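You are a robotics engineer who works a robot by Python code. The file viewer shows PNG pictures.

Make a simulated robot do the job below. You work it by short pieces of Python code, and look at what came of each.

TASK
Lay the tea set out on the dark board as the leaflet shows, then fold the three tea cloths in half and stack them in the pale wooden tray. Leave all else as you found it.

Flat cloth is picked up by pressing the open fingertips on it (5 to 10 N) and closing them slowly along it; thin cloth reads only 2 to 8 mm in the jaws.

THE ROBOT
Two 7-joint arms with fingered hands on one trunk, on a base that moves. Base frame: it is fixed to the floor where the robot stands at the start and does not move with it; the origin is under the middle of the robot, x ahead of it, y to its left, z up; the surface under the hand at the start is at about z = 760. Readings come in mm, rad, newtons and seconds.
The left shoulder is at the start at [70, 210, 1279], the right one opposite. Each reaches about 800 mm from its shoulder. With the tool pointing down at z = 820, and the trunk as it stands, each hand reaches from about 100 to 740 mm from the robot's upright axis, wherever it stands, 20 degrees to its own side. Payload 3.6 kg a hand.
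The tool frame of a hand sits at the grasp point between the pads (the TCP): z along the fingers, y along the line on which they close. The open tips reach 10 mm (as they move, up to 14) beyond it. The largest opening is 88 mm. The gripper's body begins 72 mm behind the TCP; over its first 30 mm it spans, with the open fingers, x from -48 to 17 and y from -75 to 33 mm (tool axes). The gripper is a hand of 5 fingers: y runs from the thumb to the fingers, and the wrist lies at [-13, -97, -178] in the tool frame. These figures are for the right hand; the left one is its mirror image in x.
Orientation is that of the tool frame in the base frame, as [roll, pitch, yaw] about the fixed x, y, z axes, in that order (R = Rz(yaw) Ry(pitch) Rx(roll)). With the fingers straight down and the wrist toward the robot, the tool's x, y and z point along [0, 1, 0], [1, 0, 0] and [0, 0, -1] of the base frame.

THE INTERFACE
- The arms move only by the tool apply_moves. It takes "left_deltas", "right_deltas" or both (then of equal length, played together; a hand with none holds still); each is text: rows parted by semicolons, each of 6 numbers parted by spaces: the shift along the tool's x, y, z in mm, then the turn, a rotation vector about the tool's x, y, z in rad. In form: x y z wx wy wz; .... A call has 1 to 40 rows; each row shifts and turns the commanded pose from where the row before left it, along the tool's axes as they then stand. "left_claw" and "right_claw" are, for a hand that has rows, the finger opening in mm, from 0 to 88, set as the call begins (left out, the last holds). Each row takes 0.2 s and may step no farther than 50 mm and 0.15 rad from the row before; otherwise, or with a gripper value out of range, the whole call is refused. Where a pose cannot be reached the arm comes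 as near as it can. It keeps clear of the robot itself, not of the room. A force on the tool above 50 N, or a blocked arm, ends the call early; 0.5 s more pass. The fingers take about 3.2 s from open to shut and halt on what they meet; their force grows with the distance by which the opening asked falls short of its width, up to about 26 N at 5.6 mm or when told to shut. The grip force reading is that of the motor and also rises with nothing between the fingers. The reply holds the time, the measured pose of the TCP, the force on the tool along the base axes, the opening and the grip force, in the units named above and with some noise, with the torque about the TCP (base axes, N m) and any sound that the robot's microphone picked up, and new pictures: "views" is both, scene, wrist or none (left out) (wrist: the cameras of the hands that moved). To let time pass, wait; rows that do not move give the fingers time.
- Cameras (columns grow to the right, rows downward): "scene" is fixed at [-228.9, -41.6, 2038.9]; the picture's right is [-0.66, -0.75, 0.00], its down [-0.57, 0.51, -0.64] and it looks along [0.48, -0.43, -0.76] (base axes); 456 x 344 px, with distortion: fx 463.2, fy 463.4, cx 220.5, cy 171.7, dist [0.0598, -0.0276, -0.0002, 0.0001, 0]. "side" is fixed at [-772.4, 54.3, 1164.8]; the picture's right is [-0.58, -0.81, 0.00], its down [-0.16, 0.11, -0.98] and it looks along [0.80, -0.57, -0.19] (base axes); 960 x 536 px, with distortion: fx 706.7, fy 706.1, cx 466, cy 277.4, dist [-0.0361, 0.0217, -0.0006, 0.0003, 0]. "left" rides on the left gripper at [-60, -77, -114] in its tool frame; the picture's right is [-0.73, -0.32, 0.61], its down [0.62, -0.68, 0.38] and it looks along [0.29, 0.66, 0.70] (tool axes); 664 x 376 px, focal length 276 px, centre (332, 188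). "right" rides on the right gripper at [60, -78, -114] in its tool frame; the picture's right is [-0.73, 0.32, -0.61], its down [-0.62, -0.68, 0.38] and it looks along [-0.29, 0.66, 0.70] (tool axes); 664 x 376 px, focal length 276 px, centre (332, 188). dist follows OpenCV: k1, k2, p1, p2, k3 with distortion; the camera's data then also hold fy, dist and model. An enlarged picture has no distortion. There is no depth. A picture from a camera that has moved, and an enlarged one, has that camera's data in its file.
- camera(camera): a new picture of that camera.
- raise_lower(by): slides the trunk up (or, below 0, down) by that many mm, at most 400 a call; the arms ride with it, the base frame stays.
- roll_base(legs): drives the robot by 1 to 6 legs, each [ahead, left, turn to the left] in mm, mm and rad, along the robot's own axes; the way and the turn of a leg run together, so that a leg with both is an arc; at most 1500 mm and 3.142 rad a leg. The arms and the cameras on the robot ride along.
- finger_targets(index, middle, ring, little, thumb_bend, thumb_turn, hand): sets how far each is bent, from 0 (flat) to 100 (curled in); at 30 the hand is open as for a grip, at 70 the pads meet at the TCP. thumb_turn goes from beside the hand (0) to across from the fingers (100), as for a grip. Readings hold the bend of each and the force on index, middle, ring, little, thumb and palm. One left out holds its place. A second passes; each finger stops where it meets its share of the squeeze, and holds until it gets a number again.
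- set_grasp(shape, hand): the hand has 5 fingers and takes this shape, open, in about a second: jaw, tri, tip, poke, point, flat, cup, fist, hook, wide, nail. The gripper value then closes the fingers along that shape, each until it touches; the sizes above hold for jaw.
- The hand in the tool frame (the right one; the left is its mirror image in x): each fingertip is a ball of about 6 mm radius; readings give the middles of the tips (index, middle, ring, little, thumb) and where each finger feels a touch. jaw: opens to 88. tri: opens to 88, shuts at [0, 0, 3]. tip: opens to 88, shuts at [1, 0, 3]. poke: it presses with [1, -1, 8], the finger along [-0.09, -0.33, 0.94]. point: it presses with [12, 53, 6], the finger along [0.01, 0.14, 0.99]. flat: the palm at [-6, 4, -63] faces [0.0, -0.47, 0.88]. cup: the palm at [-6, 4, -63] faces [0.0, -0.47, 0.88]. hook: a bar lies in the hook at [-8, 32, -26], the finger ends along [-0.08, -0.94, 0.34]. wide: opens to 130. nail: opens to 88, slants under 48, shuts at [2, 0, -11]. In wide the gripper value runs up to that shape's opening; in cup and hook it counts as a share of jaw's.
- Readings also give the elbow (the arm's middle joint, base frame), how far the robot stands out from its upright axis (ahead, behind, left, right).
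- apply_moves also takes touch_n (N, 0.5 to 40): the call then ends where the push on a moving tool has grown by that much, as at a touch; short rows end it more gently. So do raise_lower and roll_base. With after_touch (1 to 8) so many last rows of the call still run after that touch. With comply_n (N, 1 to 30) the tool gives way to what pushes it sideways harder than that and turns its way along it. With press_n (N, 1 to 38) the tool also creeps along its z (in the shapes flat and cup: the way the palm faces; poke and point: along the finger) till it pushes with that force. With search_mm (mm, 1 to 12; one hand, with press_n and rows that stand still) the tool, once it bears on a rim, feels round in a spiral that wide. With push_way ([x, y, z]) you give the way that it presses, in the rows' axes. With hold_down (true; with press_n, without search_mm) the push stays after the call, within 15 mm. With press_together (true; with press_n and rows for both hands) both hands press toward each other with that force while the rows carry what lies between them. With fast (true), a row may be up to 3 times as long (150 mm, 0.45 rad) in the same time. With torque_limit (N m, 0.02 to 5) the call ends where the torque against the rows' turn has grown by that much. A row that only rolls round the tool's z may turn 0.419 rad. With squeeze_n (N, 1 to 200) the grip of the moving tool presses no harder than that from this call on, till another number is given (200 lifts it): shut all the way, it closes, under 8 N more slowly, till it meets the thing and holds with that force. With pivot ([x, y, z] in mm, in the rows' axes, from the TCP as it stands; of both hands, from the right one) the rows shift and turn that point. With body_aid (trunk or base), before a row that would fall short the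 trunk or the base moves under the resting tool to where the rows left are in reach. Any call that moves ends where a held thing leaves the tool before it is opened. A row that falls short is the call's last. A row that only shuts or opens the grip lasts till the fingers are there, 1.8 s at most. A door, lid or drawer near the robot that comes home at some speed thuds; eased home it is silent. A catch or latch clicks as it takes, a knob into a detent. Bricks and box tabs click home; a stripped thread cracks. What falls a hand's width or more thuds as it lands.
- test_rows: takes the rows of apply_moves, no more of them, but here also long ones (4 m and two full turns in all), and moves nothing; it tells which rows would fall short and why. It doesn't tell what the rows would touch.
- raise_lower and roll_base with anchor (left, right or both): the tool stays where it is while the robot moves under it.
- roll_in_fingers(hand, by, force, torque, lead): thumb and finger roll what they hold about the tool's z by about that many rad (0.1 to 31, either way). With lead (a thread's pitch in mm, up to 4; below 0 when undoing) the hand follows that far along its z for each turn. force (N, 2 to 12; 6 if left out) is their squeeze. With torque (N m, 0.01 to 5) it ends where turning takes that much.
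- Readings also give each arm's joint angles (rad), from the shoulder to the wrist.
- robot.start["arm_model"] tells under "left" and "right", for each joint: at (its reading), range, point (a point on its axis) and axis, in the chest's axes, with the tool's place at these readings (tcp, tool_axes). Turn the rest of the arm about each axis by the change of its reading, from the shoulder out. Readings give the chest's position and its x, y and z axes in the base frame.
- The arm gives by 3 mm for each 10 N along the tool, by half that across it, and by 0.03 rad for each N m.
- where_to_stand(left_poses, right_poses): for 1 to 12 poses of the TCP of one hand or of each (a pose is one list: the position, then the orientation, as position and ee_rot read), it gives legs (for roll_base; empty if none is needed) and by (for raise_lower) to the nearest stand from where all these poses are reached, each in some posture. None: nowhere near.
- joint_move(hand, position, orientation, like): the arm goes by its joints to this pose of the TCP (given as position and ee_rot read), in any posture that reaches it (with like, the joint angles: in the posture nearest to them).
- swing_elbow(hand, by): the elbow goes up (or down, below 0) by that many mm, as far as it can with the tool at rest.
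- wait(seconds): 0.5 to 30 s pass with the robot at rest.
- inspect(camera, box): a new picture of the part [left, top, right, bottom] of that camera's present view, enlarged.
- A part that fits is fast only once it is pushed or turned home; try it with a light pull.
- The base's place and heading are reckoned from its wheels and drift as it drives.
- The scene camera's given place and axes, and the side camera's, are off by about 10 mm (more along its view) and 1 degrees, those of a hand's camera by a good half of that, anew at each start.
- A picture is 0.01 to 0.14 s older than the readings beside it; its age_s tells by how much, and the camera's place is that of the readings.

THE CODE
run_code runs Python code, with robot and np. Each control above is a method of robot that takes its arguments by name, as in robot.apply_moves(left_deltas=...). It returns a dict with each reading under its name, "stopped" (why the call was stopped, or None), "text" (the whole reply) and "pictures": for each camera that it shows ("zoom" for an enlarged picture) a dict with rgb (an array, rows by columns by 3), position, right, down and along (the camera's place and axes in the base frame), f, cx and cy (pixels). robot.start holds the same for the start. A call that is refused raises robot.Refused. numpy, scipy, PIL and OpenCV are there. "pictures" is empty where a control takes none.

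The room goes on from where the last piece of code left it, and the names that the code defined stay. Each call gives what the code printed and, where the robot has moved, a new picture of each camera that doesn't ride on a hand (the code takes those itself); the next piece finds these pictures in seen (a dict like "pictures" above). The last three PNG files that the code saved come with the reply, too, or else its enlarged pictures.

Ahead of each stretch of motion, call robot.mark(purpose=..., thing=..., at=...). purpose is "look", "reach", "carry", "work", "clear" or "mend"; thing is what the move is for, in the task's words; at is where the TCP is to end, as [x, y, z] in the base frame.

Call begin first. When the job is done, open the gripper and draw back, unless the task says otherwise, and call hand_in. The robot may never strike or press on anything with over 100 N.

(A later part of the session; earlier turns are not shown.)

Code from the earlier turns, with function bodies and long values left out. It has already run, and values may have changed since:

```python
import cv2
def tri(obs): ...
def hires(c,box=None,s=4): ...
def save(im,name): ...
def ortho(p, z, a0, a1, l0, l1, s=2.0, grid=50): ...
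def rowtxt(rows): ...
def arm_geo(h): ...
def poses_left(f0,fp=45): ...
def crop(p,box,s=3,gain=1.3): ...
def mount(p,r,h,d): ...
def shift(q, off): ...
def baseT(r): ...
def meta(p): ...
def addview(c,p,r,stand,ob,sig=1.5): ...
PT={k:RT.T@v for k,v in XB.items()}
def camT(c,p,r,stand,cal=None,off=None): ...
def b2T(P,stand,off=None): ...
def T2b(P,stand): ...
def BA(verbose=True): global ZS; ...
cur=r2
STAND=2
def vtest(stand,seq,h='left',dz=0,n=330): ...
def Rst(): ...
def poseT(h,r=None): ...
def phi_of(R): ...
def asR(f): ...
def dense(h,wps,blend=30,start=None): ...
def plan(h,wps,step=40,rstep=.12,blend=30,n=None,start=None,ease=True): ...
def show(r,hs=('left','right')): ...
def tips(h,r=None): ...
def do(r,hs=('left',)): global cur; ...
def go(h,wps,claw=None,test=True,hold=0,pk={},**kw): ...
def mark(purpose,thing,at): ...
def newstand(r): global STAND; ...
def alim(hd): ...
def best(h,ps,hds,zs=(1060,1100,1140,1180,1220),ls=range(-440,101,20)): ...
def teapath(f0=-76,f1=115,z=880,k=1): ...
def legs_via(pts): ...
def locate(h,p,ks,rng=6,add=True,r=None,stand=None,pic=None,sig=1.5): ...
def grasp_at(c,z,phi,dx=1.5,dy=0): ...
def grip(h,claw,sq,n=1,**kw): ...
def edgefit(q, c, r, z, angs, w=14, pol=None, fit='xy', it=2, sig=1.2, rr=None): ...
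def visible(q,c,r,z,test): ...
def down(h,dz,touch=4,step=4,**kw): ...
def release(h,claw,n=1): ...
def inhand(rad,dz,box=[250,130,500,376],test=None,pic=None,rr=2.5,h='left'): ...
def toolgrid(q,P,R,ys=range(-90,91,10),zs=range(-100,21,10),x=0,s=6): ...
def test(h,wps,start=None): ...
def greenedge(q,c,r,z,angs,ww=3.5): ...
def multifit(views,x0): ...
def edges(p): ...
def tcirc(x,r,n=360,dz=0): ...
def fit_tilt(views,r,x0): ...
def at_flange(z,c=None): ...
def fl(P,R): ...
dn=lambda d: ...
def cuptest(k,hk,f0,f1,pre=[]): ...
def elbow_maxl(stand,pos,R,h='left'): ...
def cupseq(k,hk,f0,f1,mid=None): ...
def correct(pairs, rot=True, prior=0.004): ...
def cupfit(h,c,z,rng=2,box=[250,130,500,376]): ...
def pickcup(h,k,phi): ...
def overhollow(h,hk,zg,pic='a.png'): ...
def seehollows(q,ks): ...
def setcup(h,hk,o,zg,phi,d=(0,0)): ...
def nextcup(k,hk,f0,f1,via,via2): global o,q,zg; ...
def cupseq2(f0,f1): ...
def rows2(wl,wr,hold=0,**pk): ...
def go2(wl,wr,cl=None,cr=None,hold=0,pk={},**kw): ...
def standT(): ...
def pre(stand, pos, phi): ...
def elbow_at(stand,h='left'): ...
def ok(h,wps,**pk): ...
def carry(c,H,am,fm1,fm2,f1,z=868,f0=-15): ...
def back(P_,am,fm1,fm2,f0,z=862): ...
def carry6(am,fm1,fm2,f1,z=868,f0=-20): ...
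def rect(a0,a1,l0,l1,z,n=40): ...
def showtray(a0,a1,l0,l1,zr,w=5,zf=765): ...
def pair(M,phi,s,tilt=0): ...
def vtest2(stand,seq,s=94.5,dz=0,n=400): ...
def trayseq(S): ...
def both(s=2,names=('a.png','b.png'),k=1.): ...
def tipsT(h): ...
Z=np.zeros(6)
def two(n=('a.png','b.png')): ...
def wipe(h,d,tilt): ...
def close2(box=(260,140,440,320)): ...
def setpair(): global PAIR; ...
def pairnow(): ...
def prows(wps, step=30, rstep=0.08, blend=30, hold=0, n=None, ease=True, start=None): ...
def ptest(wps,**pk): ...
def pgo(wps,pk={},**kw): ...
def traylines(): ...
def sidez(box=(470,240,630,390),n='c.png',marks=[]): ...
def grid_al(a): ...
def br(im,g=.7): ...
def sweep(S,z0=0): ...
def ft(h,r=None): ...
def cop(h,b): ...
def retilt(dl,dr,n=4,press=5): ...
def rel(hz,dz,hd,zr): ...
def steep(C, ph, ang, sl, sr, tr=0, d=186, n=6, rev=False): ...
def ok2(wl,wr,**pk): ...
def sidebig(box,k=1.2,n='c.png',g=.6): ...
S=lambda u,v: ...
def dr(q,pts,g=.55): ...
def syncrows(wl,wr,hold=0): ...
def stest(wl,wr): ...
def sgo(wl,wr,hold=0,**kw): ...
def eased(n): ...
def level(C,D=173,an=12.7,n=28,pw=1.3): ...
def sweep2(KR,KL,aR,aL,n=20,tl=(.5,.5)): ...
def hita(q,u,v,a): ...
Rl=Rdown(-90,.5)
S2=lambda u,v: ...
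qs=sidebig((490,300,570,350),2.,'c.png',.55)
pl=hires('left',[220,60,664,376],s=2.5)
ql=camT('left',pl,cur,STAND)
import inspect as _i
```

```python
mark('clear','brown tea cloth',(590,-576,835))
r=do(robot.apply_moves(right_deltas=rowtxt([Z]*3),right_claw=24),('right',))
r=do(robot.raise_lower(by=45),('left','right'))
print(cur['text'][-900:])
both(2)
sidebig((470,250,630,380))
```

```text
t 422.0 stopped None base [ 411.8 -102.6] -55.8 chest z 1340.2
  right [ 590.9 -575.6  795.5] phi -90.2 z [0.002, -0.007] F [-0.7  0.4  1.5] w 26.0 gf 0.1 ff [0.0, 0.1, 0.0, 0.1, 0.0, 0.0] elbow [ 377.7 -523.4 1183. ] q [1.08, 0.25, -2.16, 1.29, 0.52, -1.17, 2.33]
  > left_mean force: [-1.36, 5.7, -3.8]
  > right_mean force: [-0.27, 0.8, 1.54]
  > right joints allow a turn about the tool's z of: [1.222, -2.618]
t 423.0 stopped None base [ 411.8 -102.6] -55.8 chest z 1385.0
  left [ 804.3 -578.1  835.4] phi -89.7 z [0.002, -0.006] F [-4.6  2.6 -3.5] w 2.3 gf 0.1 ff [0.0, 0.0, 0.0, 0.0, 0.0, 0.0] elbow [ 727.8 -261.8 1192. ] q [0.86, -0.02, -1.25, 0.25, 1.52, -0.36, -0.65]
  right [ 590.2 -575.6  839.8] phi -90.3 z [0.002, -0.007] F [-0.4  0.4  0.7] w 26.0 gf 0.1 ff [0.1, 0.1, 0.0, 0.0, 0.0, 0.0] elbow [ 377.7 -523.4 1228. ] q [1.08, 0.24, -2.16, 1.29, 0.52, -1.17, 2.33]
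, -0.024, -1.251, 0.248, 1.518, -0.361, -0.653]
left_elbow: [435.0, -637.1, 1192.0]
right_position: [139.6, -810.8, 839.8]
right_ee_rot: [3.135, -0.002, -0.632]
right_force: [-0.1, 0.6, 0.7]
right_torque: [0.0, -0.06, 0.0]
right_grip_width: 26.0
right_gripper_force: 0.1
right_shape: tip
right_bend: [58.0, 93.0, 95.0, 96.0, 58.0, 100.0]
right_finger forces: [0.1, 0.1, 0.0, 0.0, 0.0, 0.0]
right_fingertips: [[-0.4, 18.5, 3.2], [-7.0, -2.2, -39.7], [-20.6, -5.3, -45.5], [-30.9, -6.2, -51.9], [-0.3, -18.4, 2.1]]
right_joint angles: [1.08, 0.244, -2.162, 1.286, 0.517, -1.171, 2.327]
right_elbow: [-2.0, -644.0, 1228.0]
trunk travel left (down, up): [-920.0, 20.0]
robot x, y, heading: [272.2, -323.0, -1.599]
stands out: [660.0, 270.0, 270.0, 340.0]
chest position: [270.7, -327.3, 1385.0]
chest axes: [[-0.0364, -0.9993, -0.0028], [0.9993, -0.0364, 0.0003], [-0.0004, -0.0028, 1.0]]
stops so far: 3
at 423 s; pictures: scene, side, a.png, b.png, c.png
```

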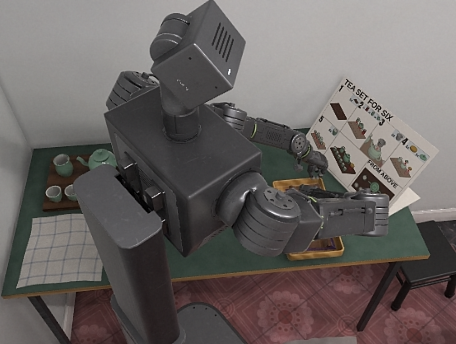

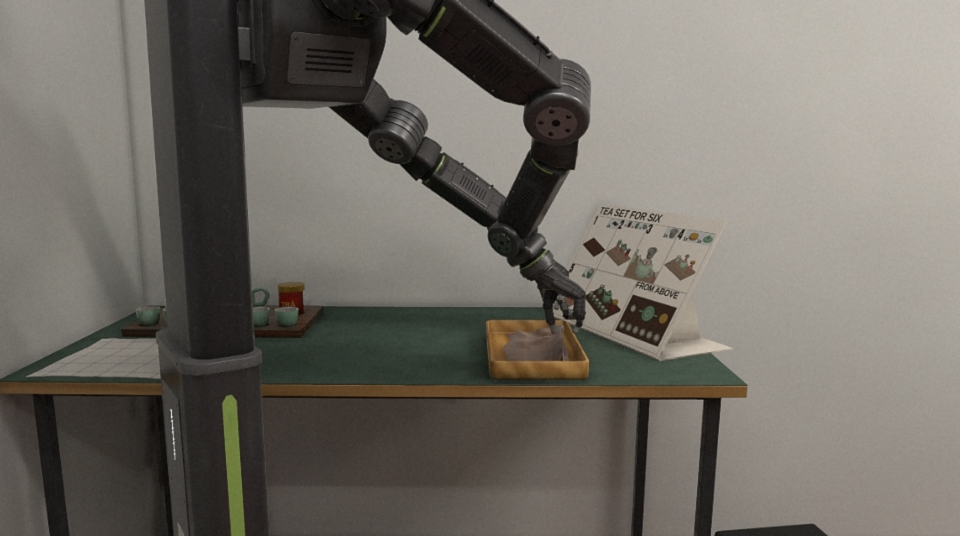

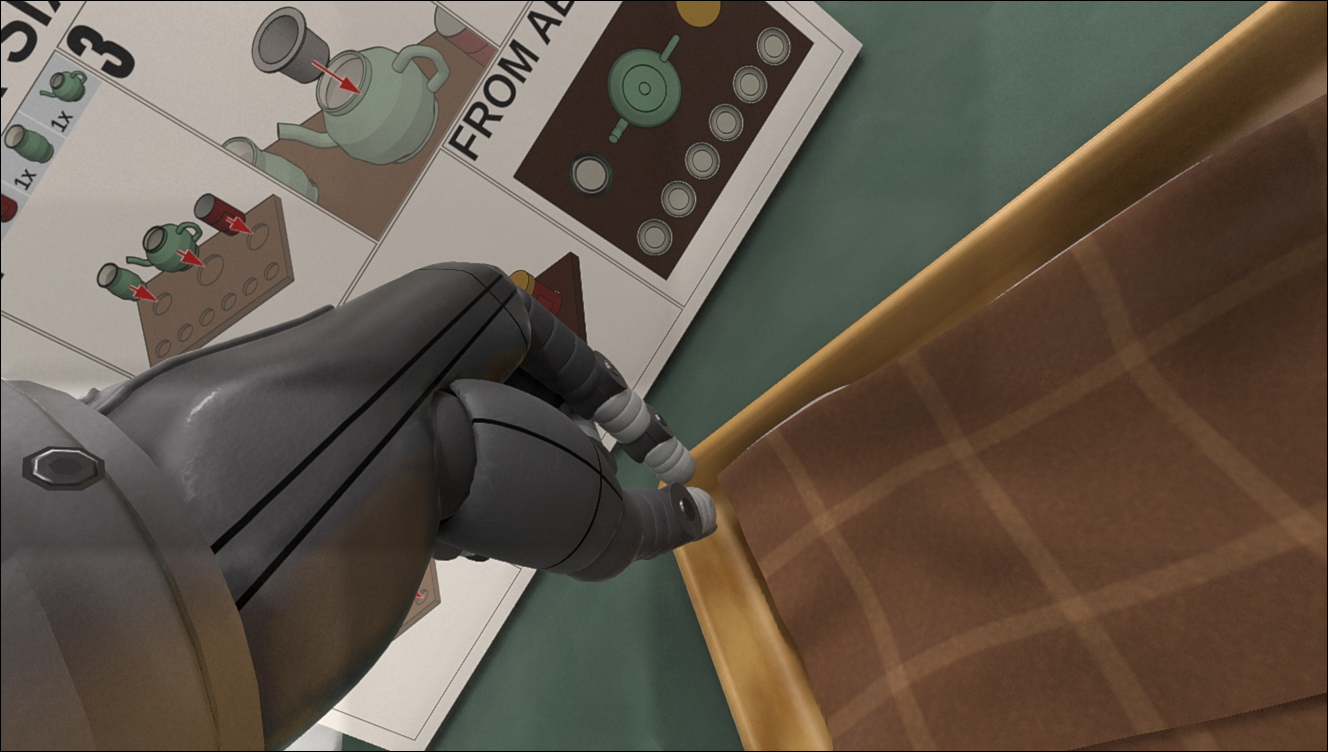

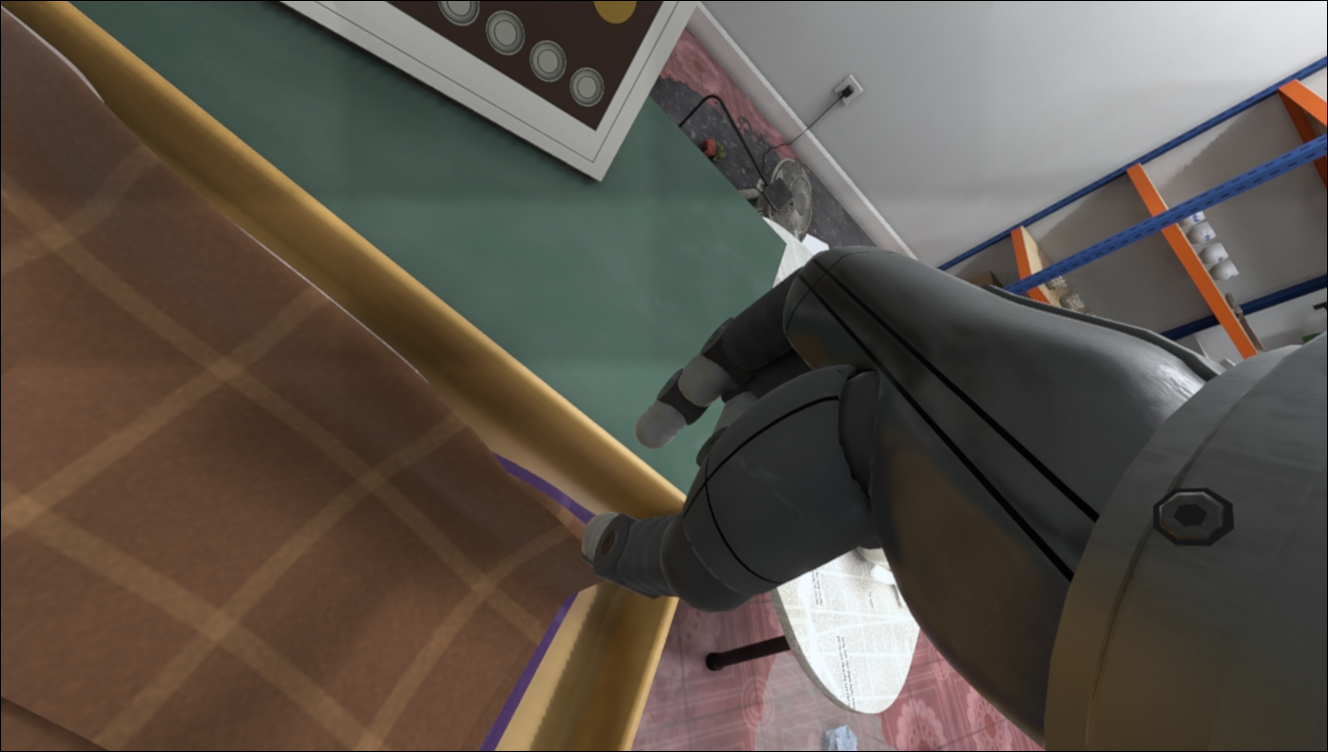

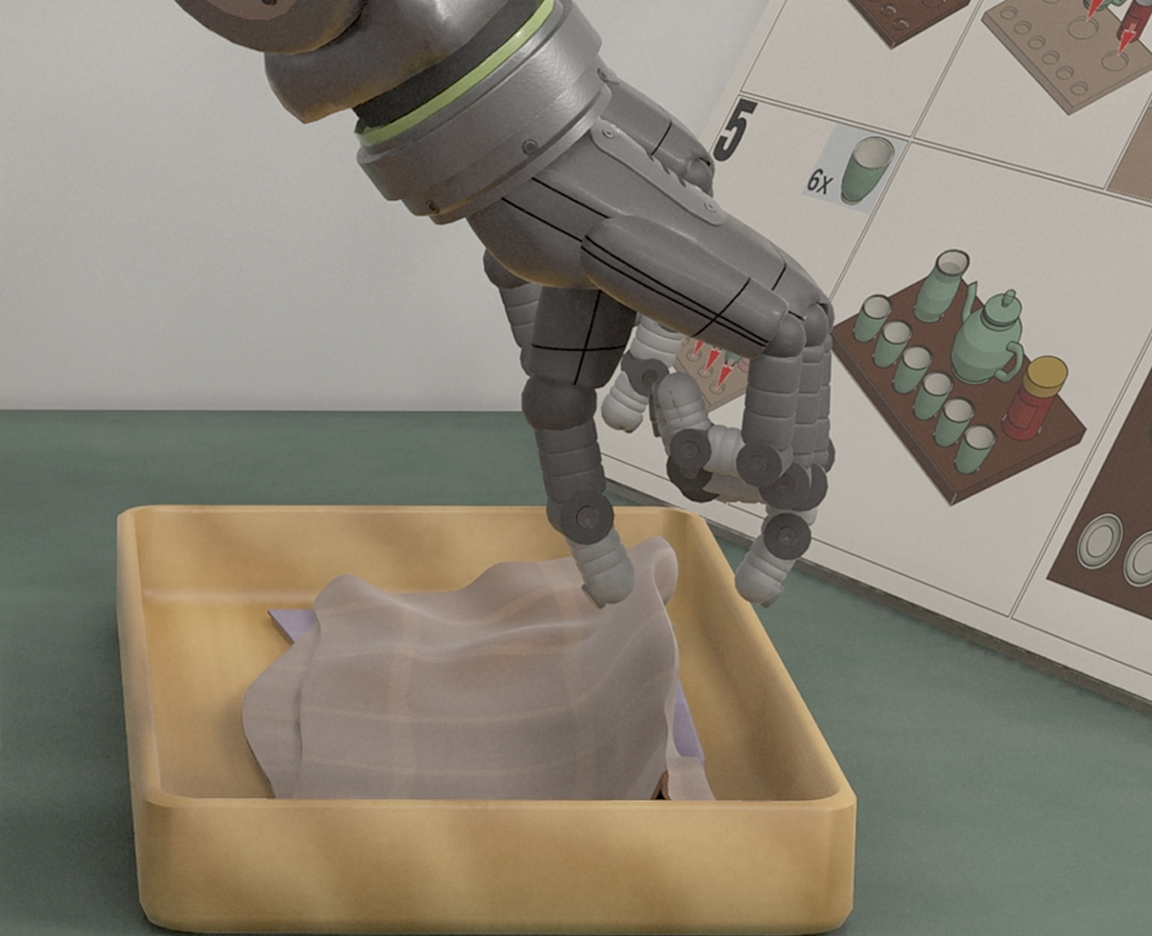

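```python
qs=both(3,names=('x1.png','x2.png'))
ims=[br(ortho(q,778,520,850,-630,-420,s=2.6)) for q in qs]
save(np.hstack(ims),'a.png')
p=hires('scene',[250,160,370,280],s=6); q=camT('scene',p,cur,STAND); save(br(p['rgb']),'b.png')
save(np.zeros((4,4,3),np.uint8),'c.png')
```

```text
at 423 s; pictures: x2.png, a.png, b.png
```

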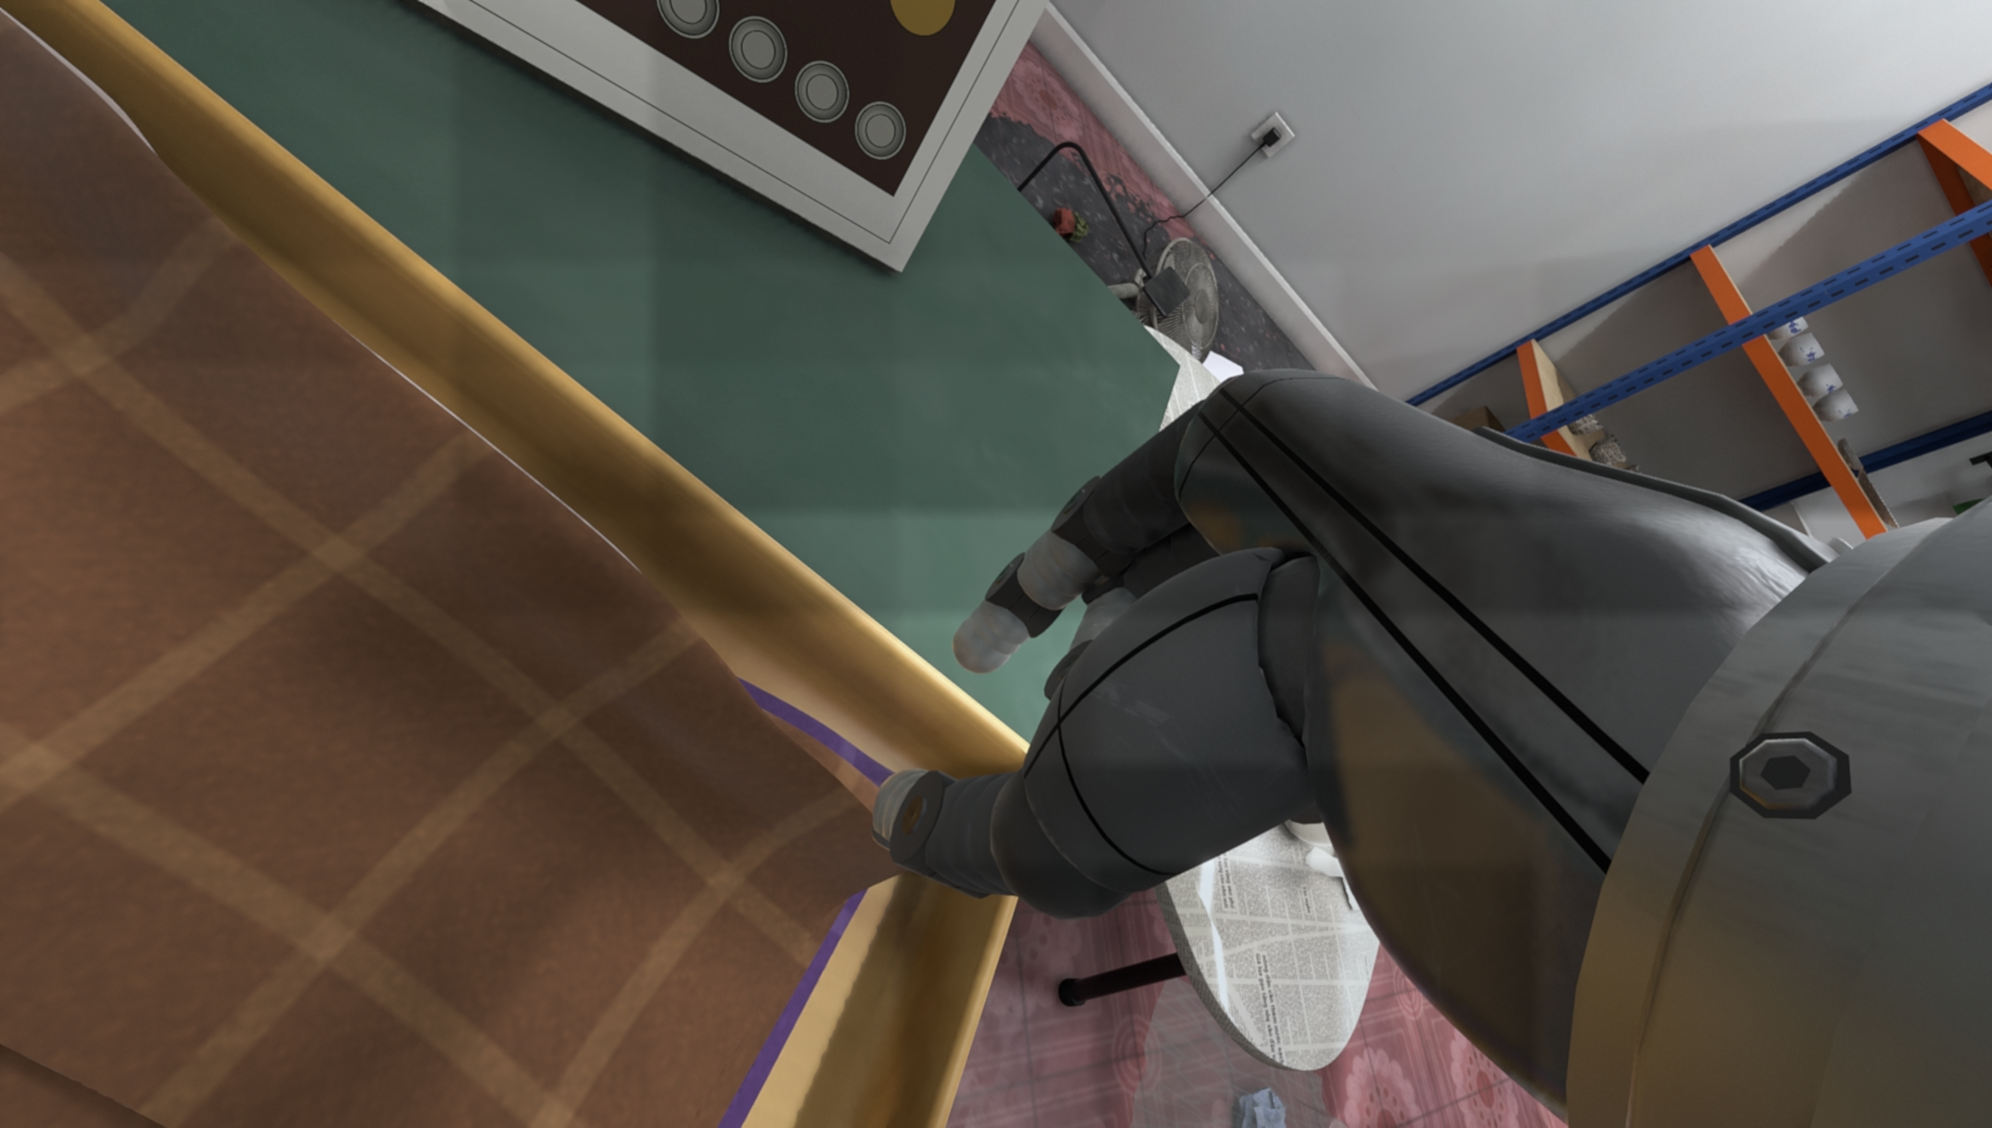

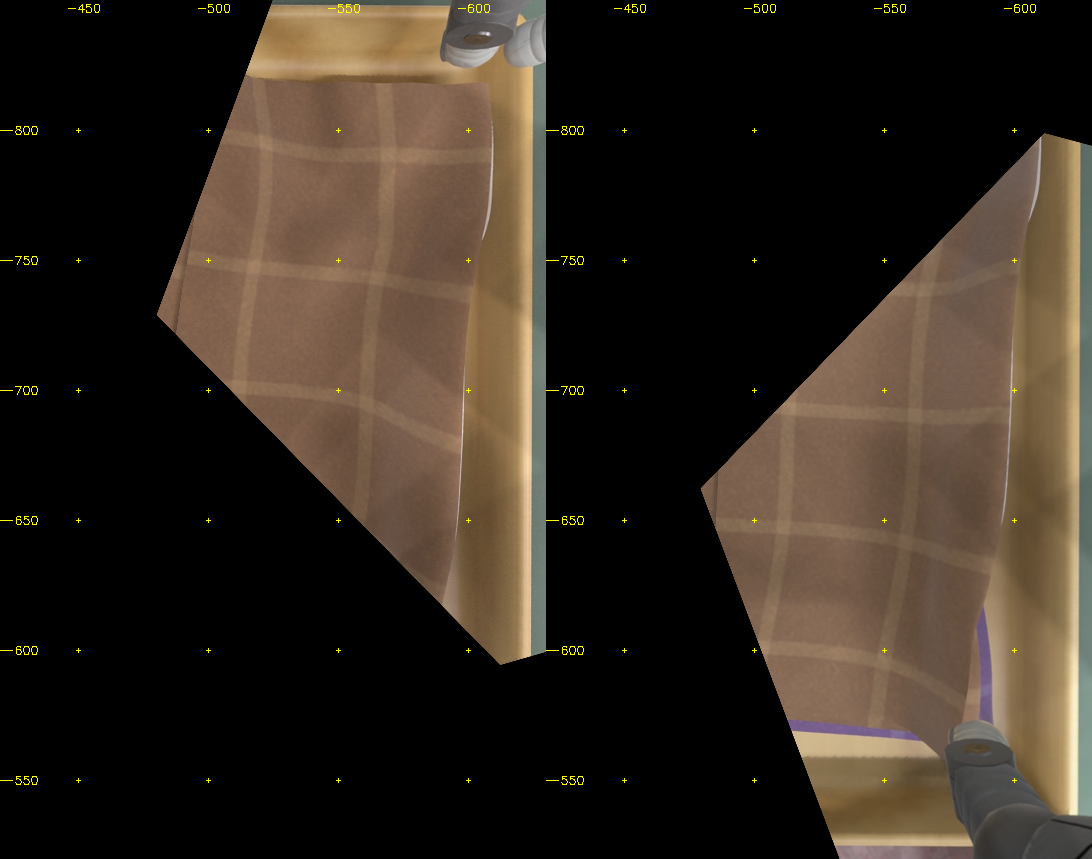

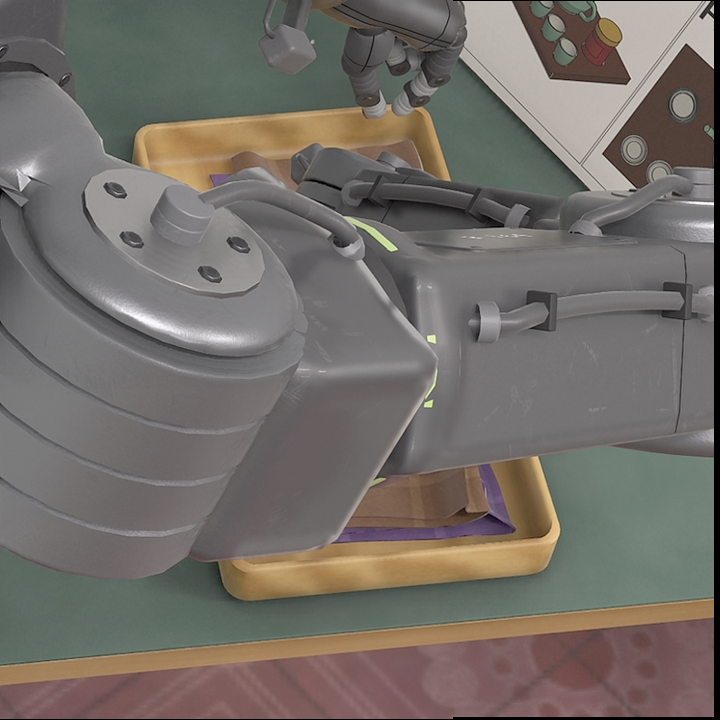

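```python
SW=(420,-60,55)
MW=np.array([660,255,880.])
Mp,php=pre(SW,MW,90); print(Mp,php, pairnow())
print(ptest([(Mp,php,0,95)]))
print(ptest([((680,-545,868),-75,0,102),(Mp,php,0,95)]))
for st in [(420,-60,55),(420,-70,55),(425,-60,50),(420,-80,58),(425,-70,52)]:
    print(st,vtest2(st,[((660,255,880),90,0),((660,255,771),90,0),((660,255,800),90,0),((660,240,900),90,0)],s=96))
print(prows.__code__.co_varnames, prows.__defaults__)
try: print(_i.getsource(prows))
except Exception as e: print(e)
```

```text
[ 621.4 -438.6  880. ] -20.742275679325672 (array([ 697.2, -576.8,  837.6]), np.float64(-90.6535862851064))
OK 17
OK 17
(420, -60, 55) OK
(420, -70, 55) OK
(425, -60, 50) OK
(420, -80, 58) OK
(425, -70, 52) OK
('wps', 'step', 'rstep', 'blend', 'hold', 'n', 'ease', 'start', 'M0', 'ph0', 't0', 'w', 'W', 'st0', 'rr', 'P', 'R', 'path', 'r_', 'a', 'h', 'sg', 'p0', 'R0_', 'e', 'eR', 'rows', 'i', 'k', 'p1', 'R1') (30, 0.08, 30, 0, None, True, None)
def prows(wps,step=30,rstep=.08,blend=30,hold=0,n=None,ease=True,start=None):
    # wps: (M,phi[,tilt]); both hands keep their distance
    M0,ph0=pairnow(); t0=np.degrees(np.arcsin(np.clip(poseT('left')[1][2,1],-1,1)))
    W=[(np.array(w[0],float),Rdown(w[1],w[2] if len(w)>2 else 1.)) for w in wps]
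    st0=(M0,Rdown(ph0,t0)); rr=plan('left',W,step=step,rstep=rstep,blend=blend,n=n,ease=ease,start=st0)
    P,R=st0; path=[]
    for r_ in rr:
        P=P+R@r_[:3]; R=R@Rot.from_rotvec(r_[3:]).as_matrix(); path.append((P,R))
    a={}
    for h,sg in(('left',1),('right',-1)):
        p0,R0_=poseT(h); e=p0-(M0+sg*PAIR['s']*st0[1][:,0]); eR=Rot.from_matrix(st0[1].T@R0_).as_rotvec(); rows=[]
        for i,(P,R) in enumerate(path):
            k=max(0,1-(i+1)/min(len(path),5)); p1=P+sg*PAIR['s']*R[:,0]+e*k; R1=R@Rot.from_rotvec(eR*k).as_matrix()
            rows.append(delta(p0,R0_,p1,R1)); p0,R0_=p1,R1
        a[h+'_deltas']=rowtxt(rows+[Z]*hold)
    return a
at 423 s; pictures: scene, side
```

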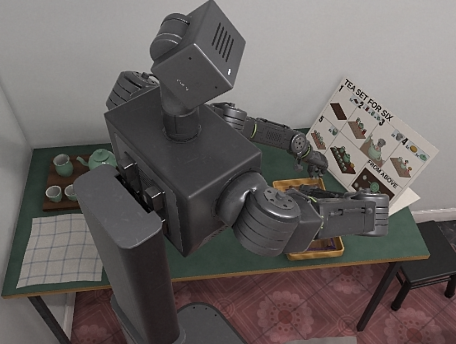

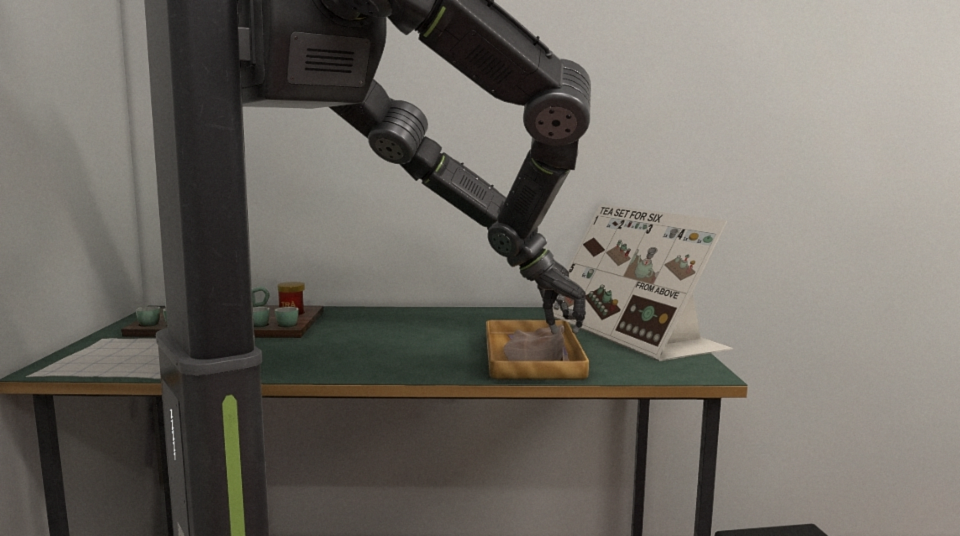

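```python
PAIR['s']=96.
mark('reach','white tea cloth',(660,255,880))
r=pgo([(Mp,php,0)],left_claw=40,right_claw=40)
print('elbow at new stand',elbow_at(SW,'left'),elbow_at(SW,'right'))
s=standT()
for h in ('left','right'):
    e=b2T(cur[h+'_elbow'],STAND); print(h,'elbow radius',np.hypot(*(e[:2]-s[:2])), 'hand radius',np.hypot(*(poseT(h)[0][:2]-s[:2])))
print(cur['text'][-400:])
```

```text
t 427.7 stopped None base [ 411.7 -102.7] -55.8 chest z 1384.0
  left [ 655.3 -348.   881.2] phi -20.8 z [0.0, 0.002] F [0.5 0.9 0.6] w 38.4 gf 0.1 ff [0.1, 0.0, 0.0, 0.0, 0.1, 0.0] elbow [ 589.3   -8.8 1080. ] q [-0.24, 0.03, -0.66, 1.8, -0.75, -1.41, 1.31]
  right [ 588.3 -527.5  880.9] phi -20.6 z [0.001, -0.008] F [-0.2 -0.5 -0.9] w 39.6 gf 0.1 ff [0.0, 0.0, 0.0, 0.1, 0.1, 0.0] elbow [ 295.4 -563.2 1267. ] q [1.19, 0.56, -2.19, 1.64, 0.09, -0.55, 1.55]
  > left joints allow a turn about the tool's z of: [5.585, -0.175]
  > right joints allow a turn about the tool's z of: [2.443, -2.793]
pair [ 621.8 -437.8  881. ] -20.5 191.6
elbow at new stand [ 269.3   72.8 1080. ] [ 891.8   -5.7 1267. ]
left elbow radius 200.8611709614378 hand radius 345.68079206111526
right elbow radius 474.96716728632947 hand radius 460.05445329873737
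ts allow a turn about the tool's z of: [5.585, -0.175]
right joints allow a turn about the tool's z of: [2.443, -2.793]
trunk travel left (down, up): [-920.0, 20.0]
robot x, y, heading: [272.1, -323.0, -1.599]
stands out: [500.0, 270.0, 280.0, 430.0]
chest position: [270.3, -326.0, 1384.0]
chest axes: [[-0.0364, -0.9993, -0.0018], [0.9993, -0.0364, 0.0006], [-0.0007, -0.0018, 1.0]]
stops so far: 3
at 428 s; pictures: scene, side
```

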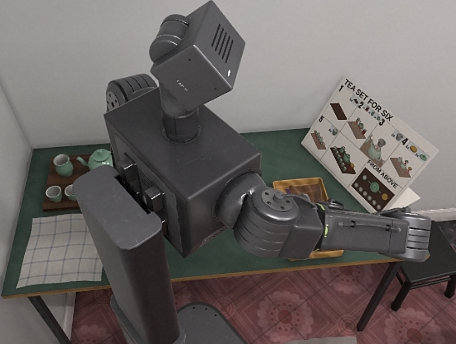

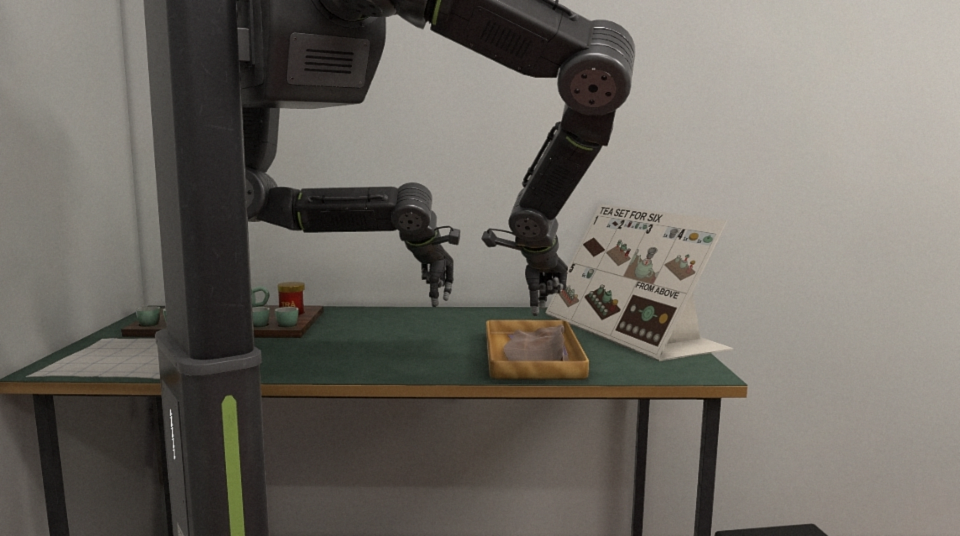

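```python
qs=both(3,names=('x1.png','x2.png'))
ims=[br(ortho(q,778,520,850,-630,-420,s=2.6)) for q in qs]
save(np.hstack(ims),'a.png')
qS=sidebig((470,290,610,385),n='b.png',k=1.5)
mark('reach','white tea cloth',(660,255,880))
r=robot.roll_base(legs=legs_via([SW])); newstand(r); do(r,('left','right'))
print(standT(),pairnow())
```

```text
t 432.7 stopped None base [417.9 -64.1] 58.0 chest z 1384.0
  left [542.  261.  881.2] phi 93.4 z [-0.002, 0.0] F [-0.3  0.9  0. ] w 38.4 gf 0.0 ff [0.0, 0.0, 0.0, 0.0, 0.0, 0.1] elbow [ 259.1   62.1 1080. ] q [-0.24, 0.03, -0.66, 1.8, -0.75, -1.41, 1.31]
  right [733.4 273.6 880.7] phi 93.6 z [0.005, 0.002] F [ 0.1  0.2 -1. ] w 39.6 gf 0.0 ff [0.1, 0.0, 0.1, 0.1, 0.0, 0.1] elbow [ 884.9   21.  1267. ] q [1.19, 0.55, -2.19, 1.64, 0.09, -0.55, 1.55]
[417.9 -64.1  58.1] (array([637.7, 267.3, 881. ]), np.float64(93.75749974829172))
at 433 s; pictures: scene, side, x2.png, a.png, b.png
```

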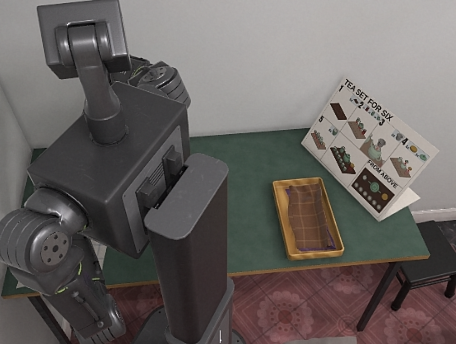

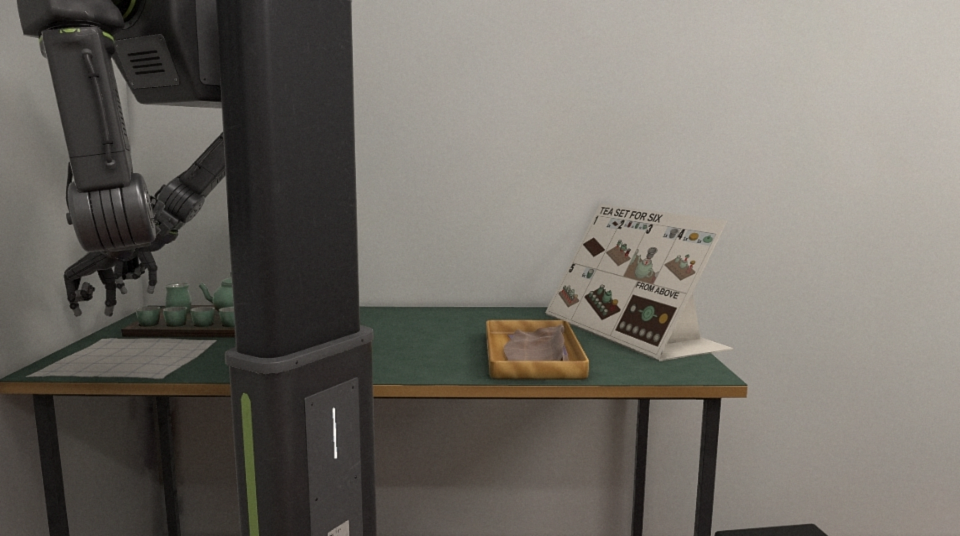

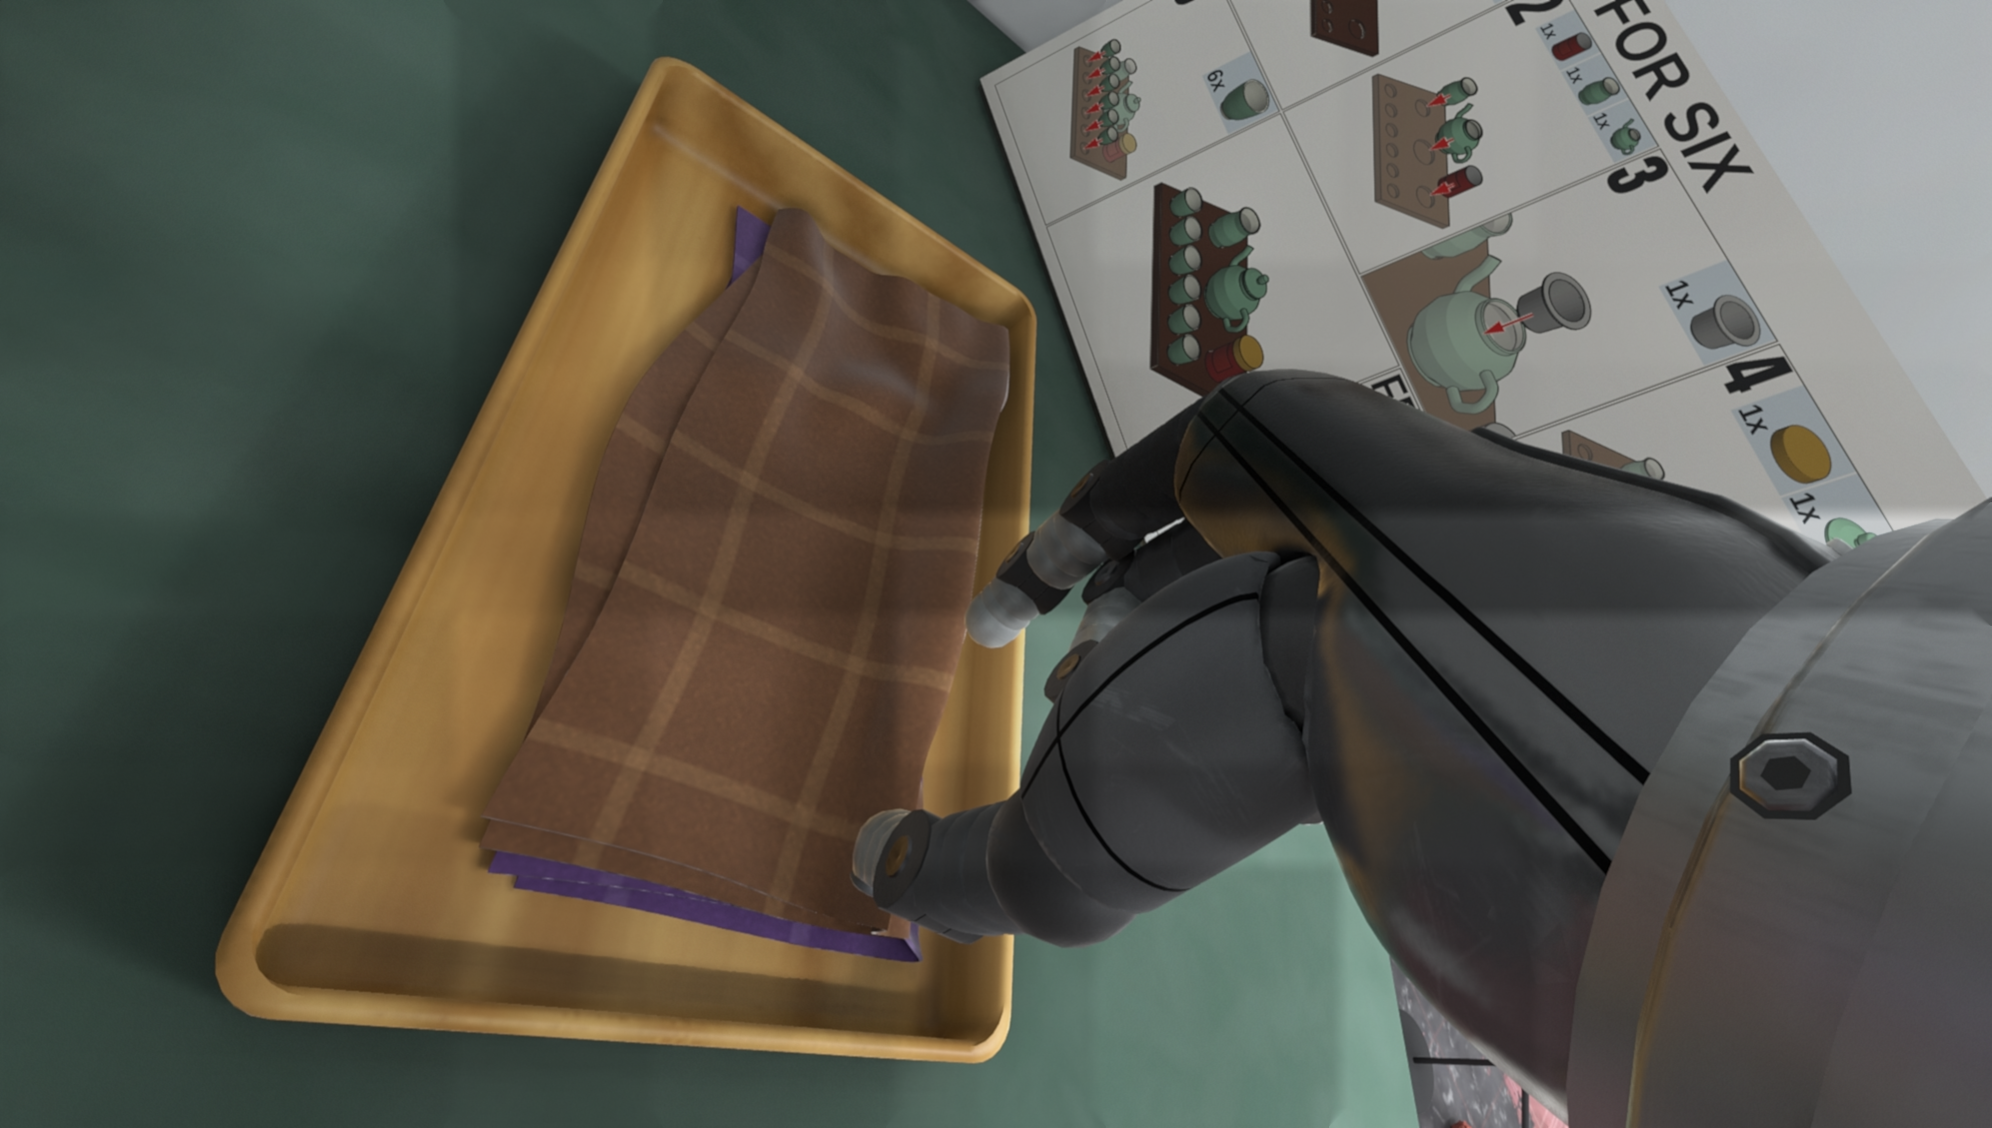

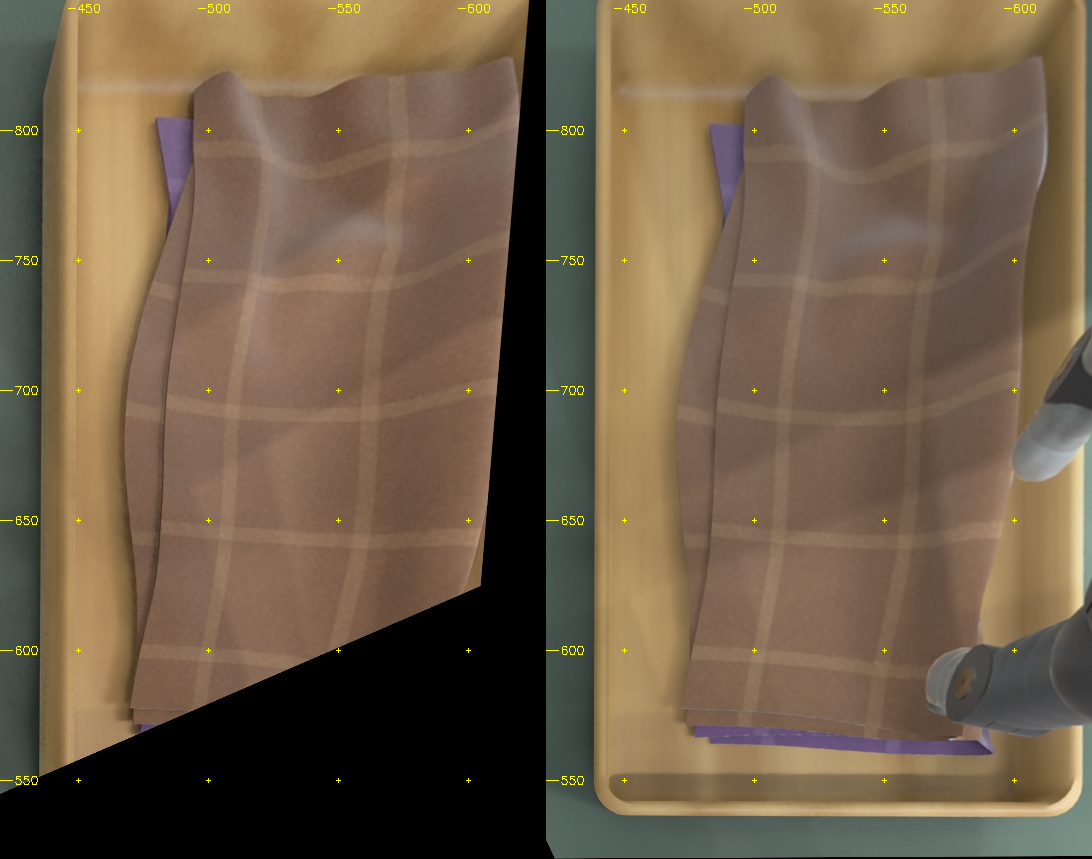

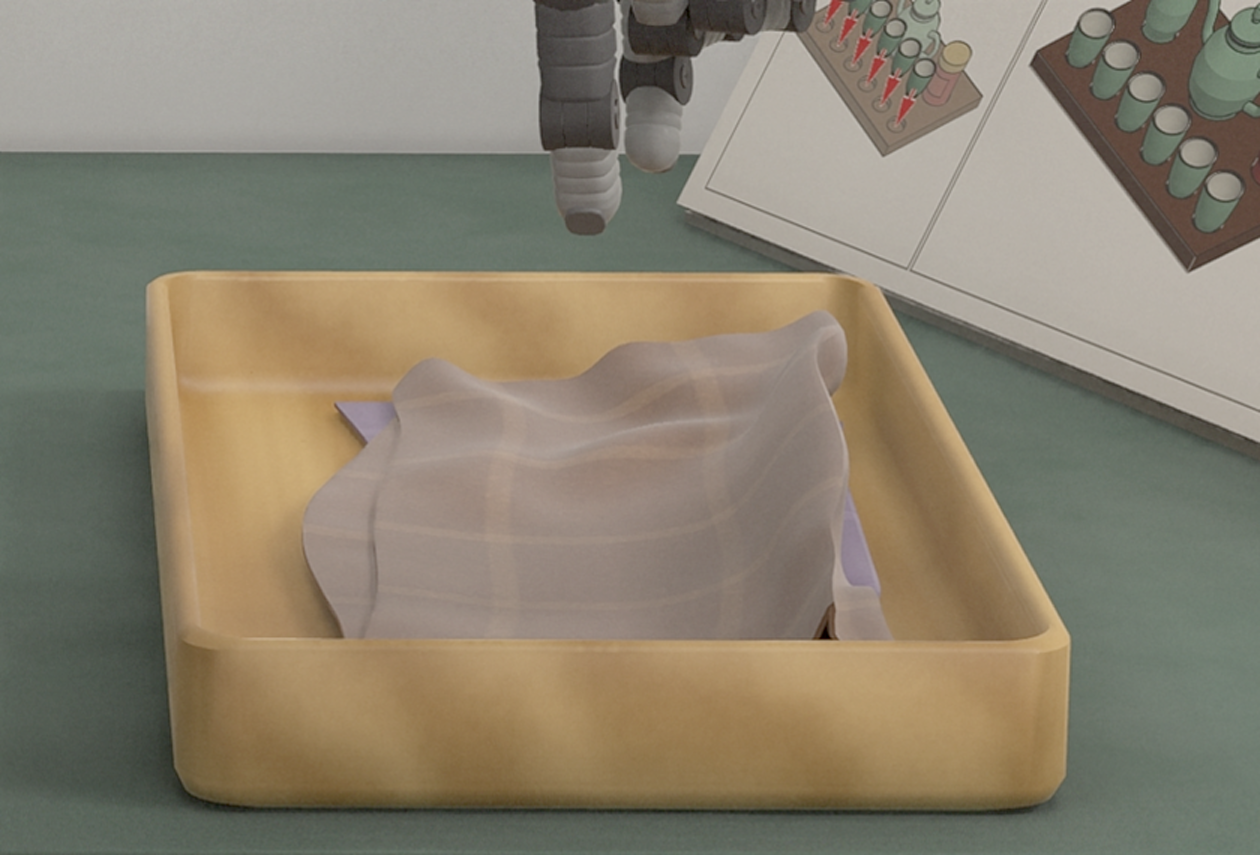

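```python
qs=both(3,names=('x1.png','x2.png'))
ims=[]
for q in qs:
    im=ortho(q,761,500,900,100,420,s=2.2)
    for k in PT:
        if k[0]=='w' or k in('BdFL','BdFR'):
            cv2.circle(im,(int((420-PT[k][1])*2.2),int((900-PT[k][0])*2.2)),4,(255,0,255),1)
    ims.append(im)
save(np.hstack(ims),'a.png')
```

```text
at 433 s; pictures: x1.png, x2.png, a.png
```

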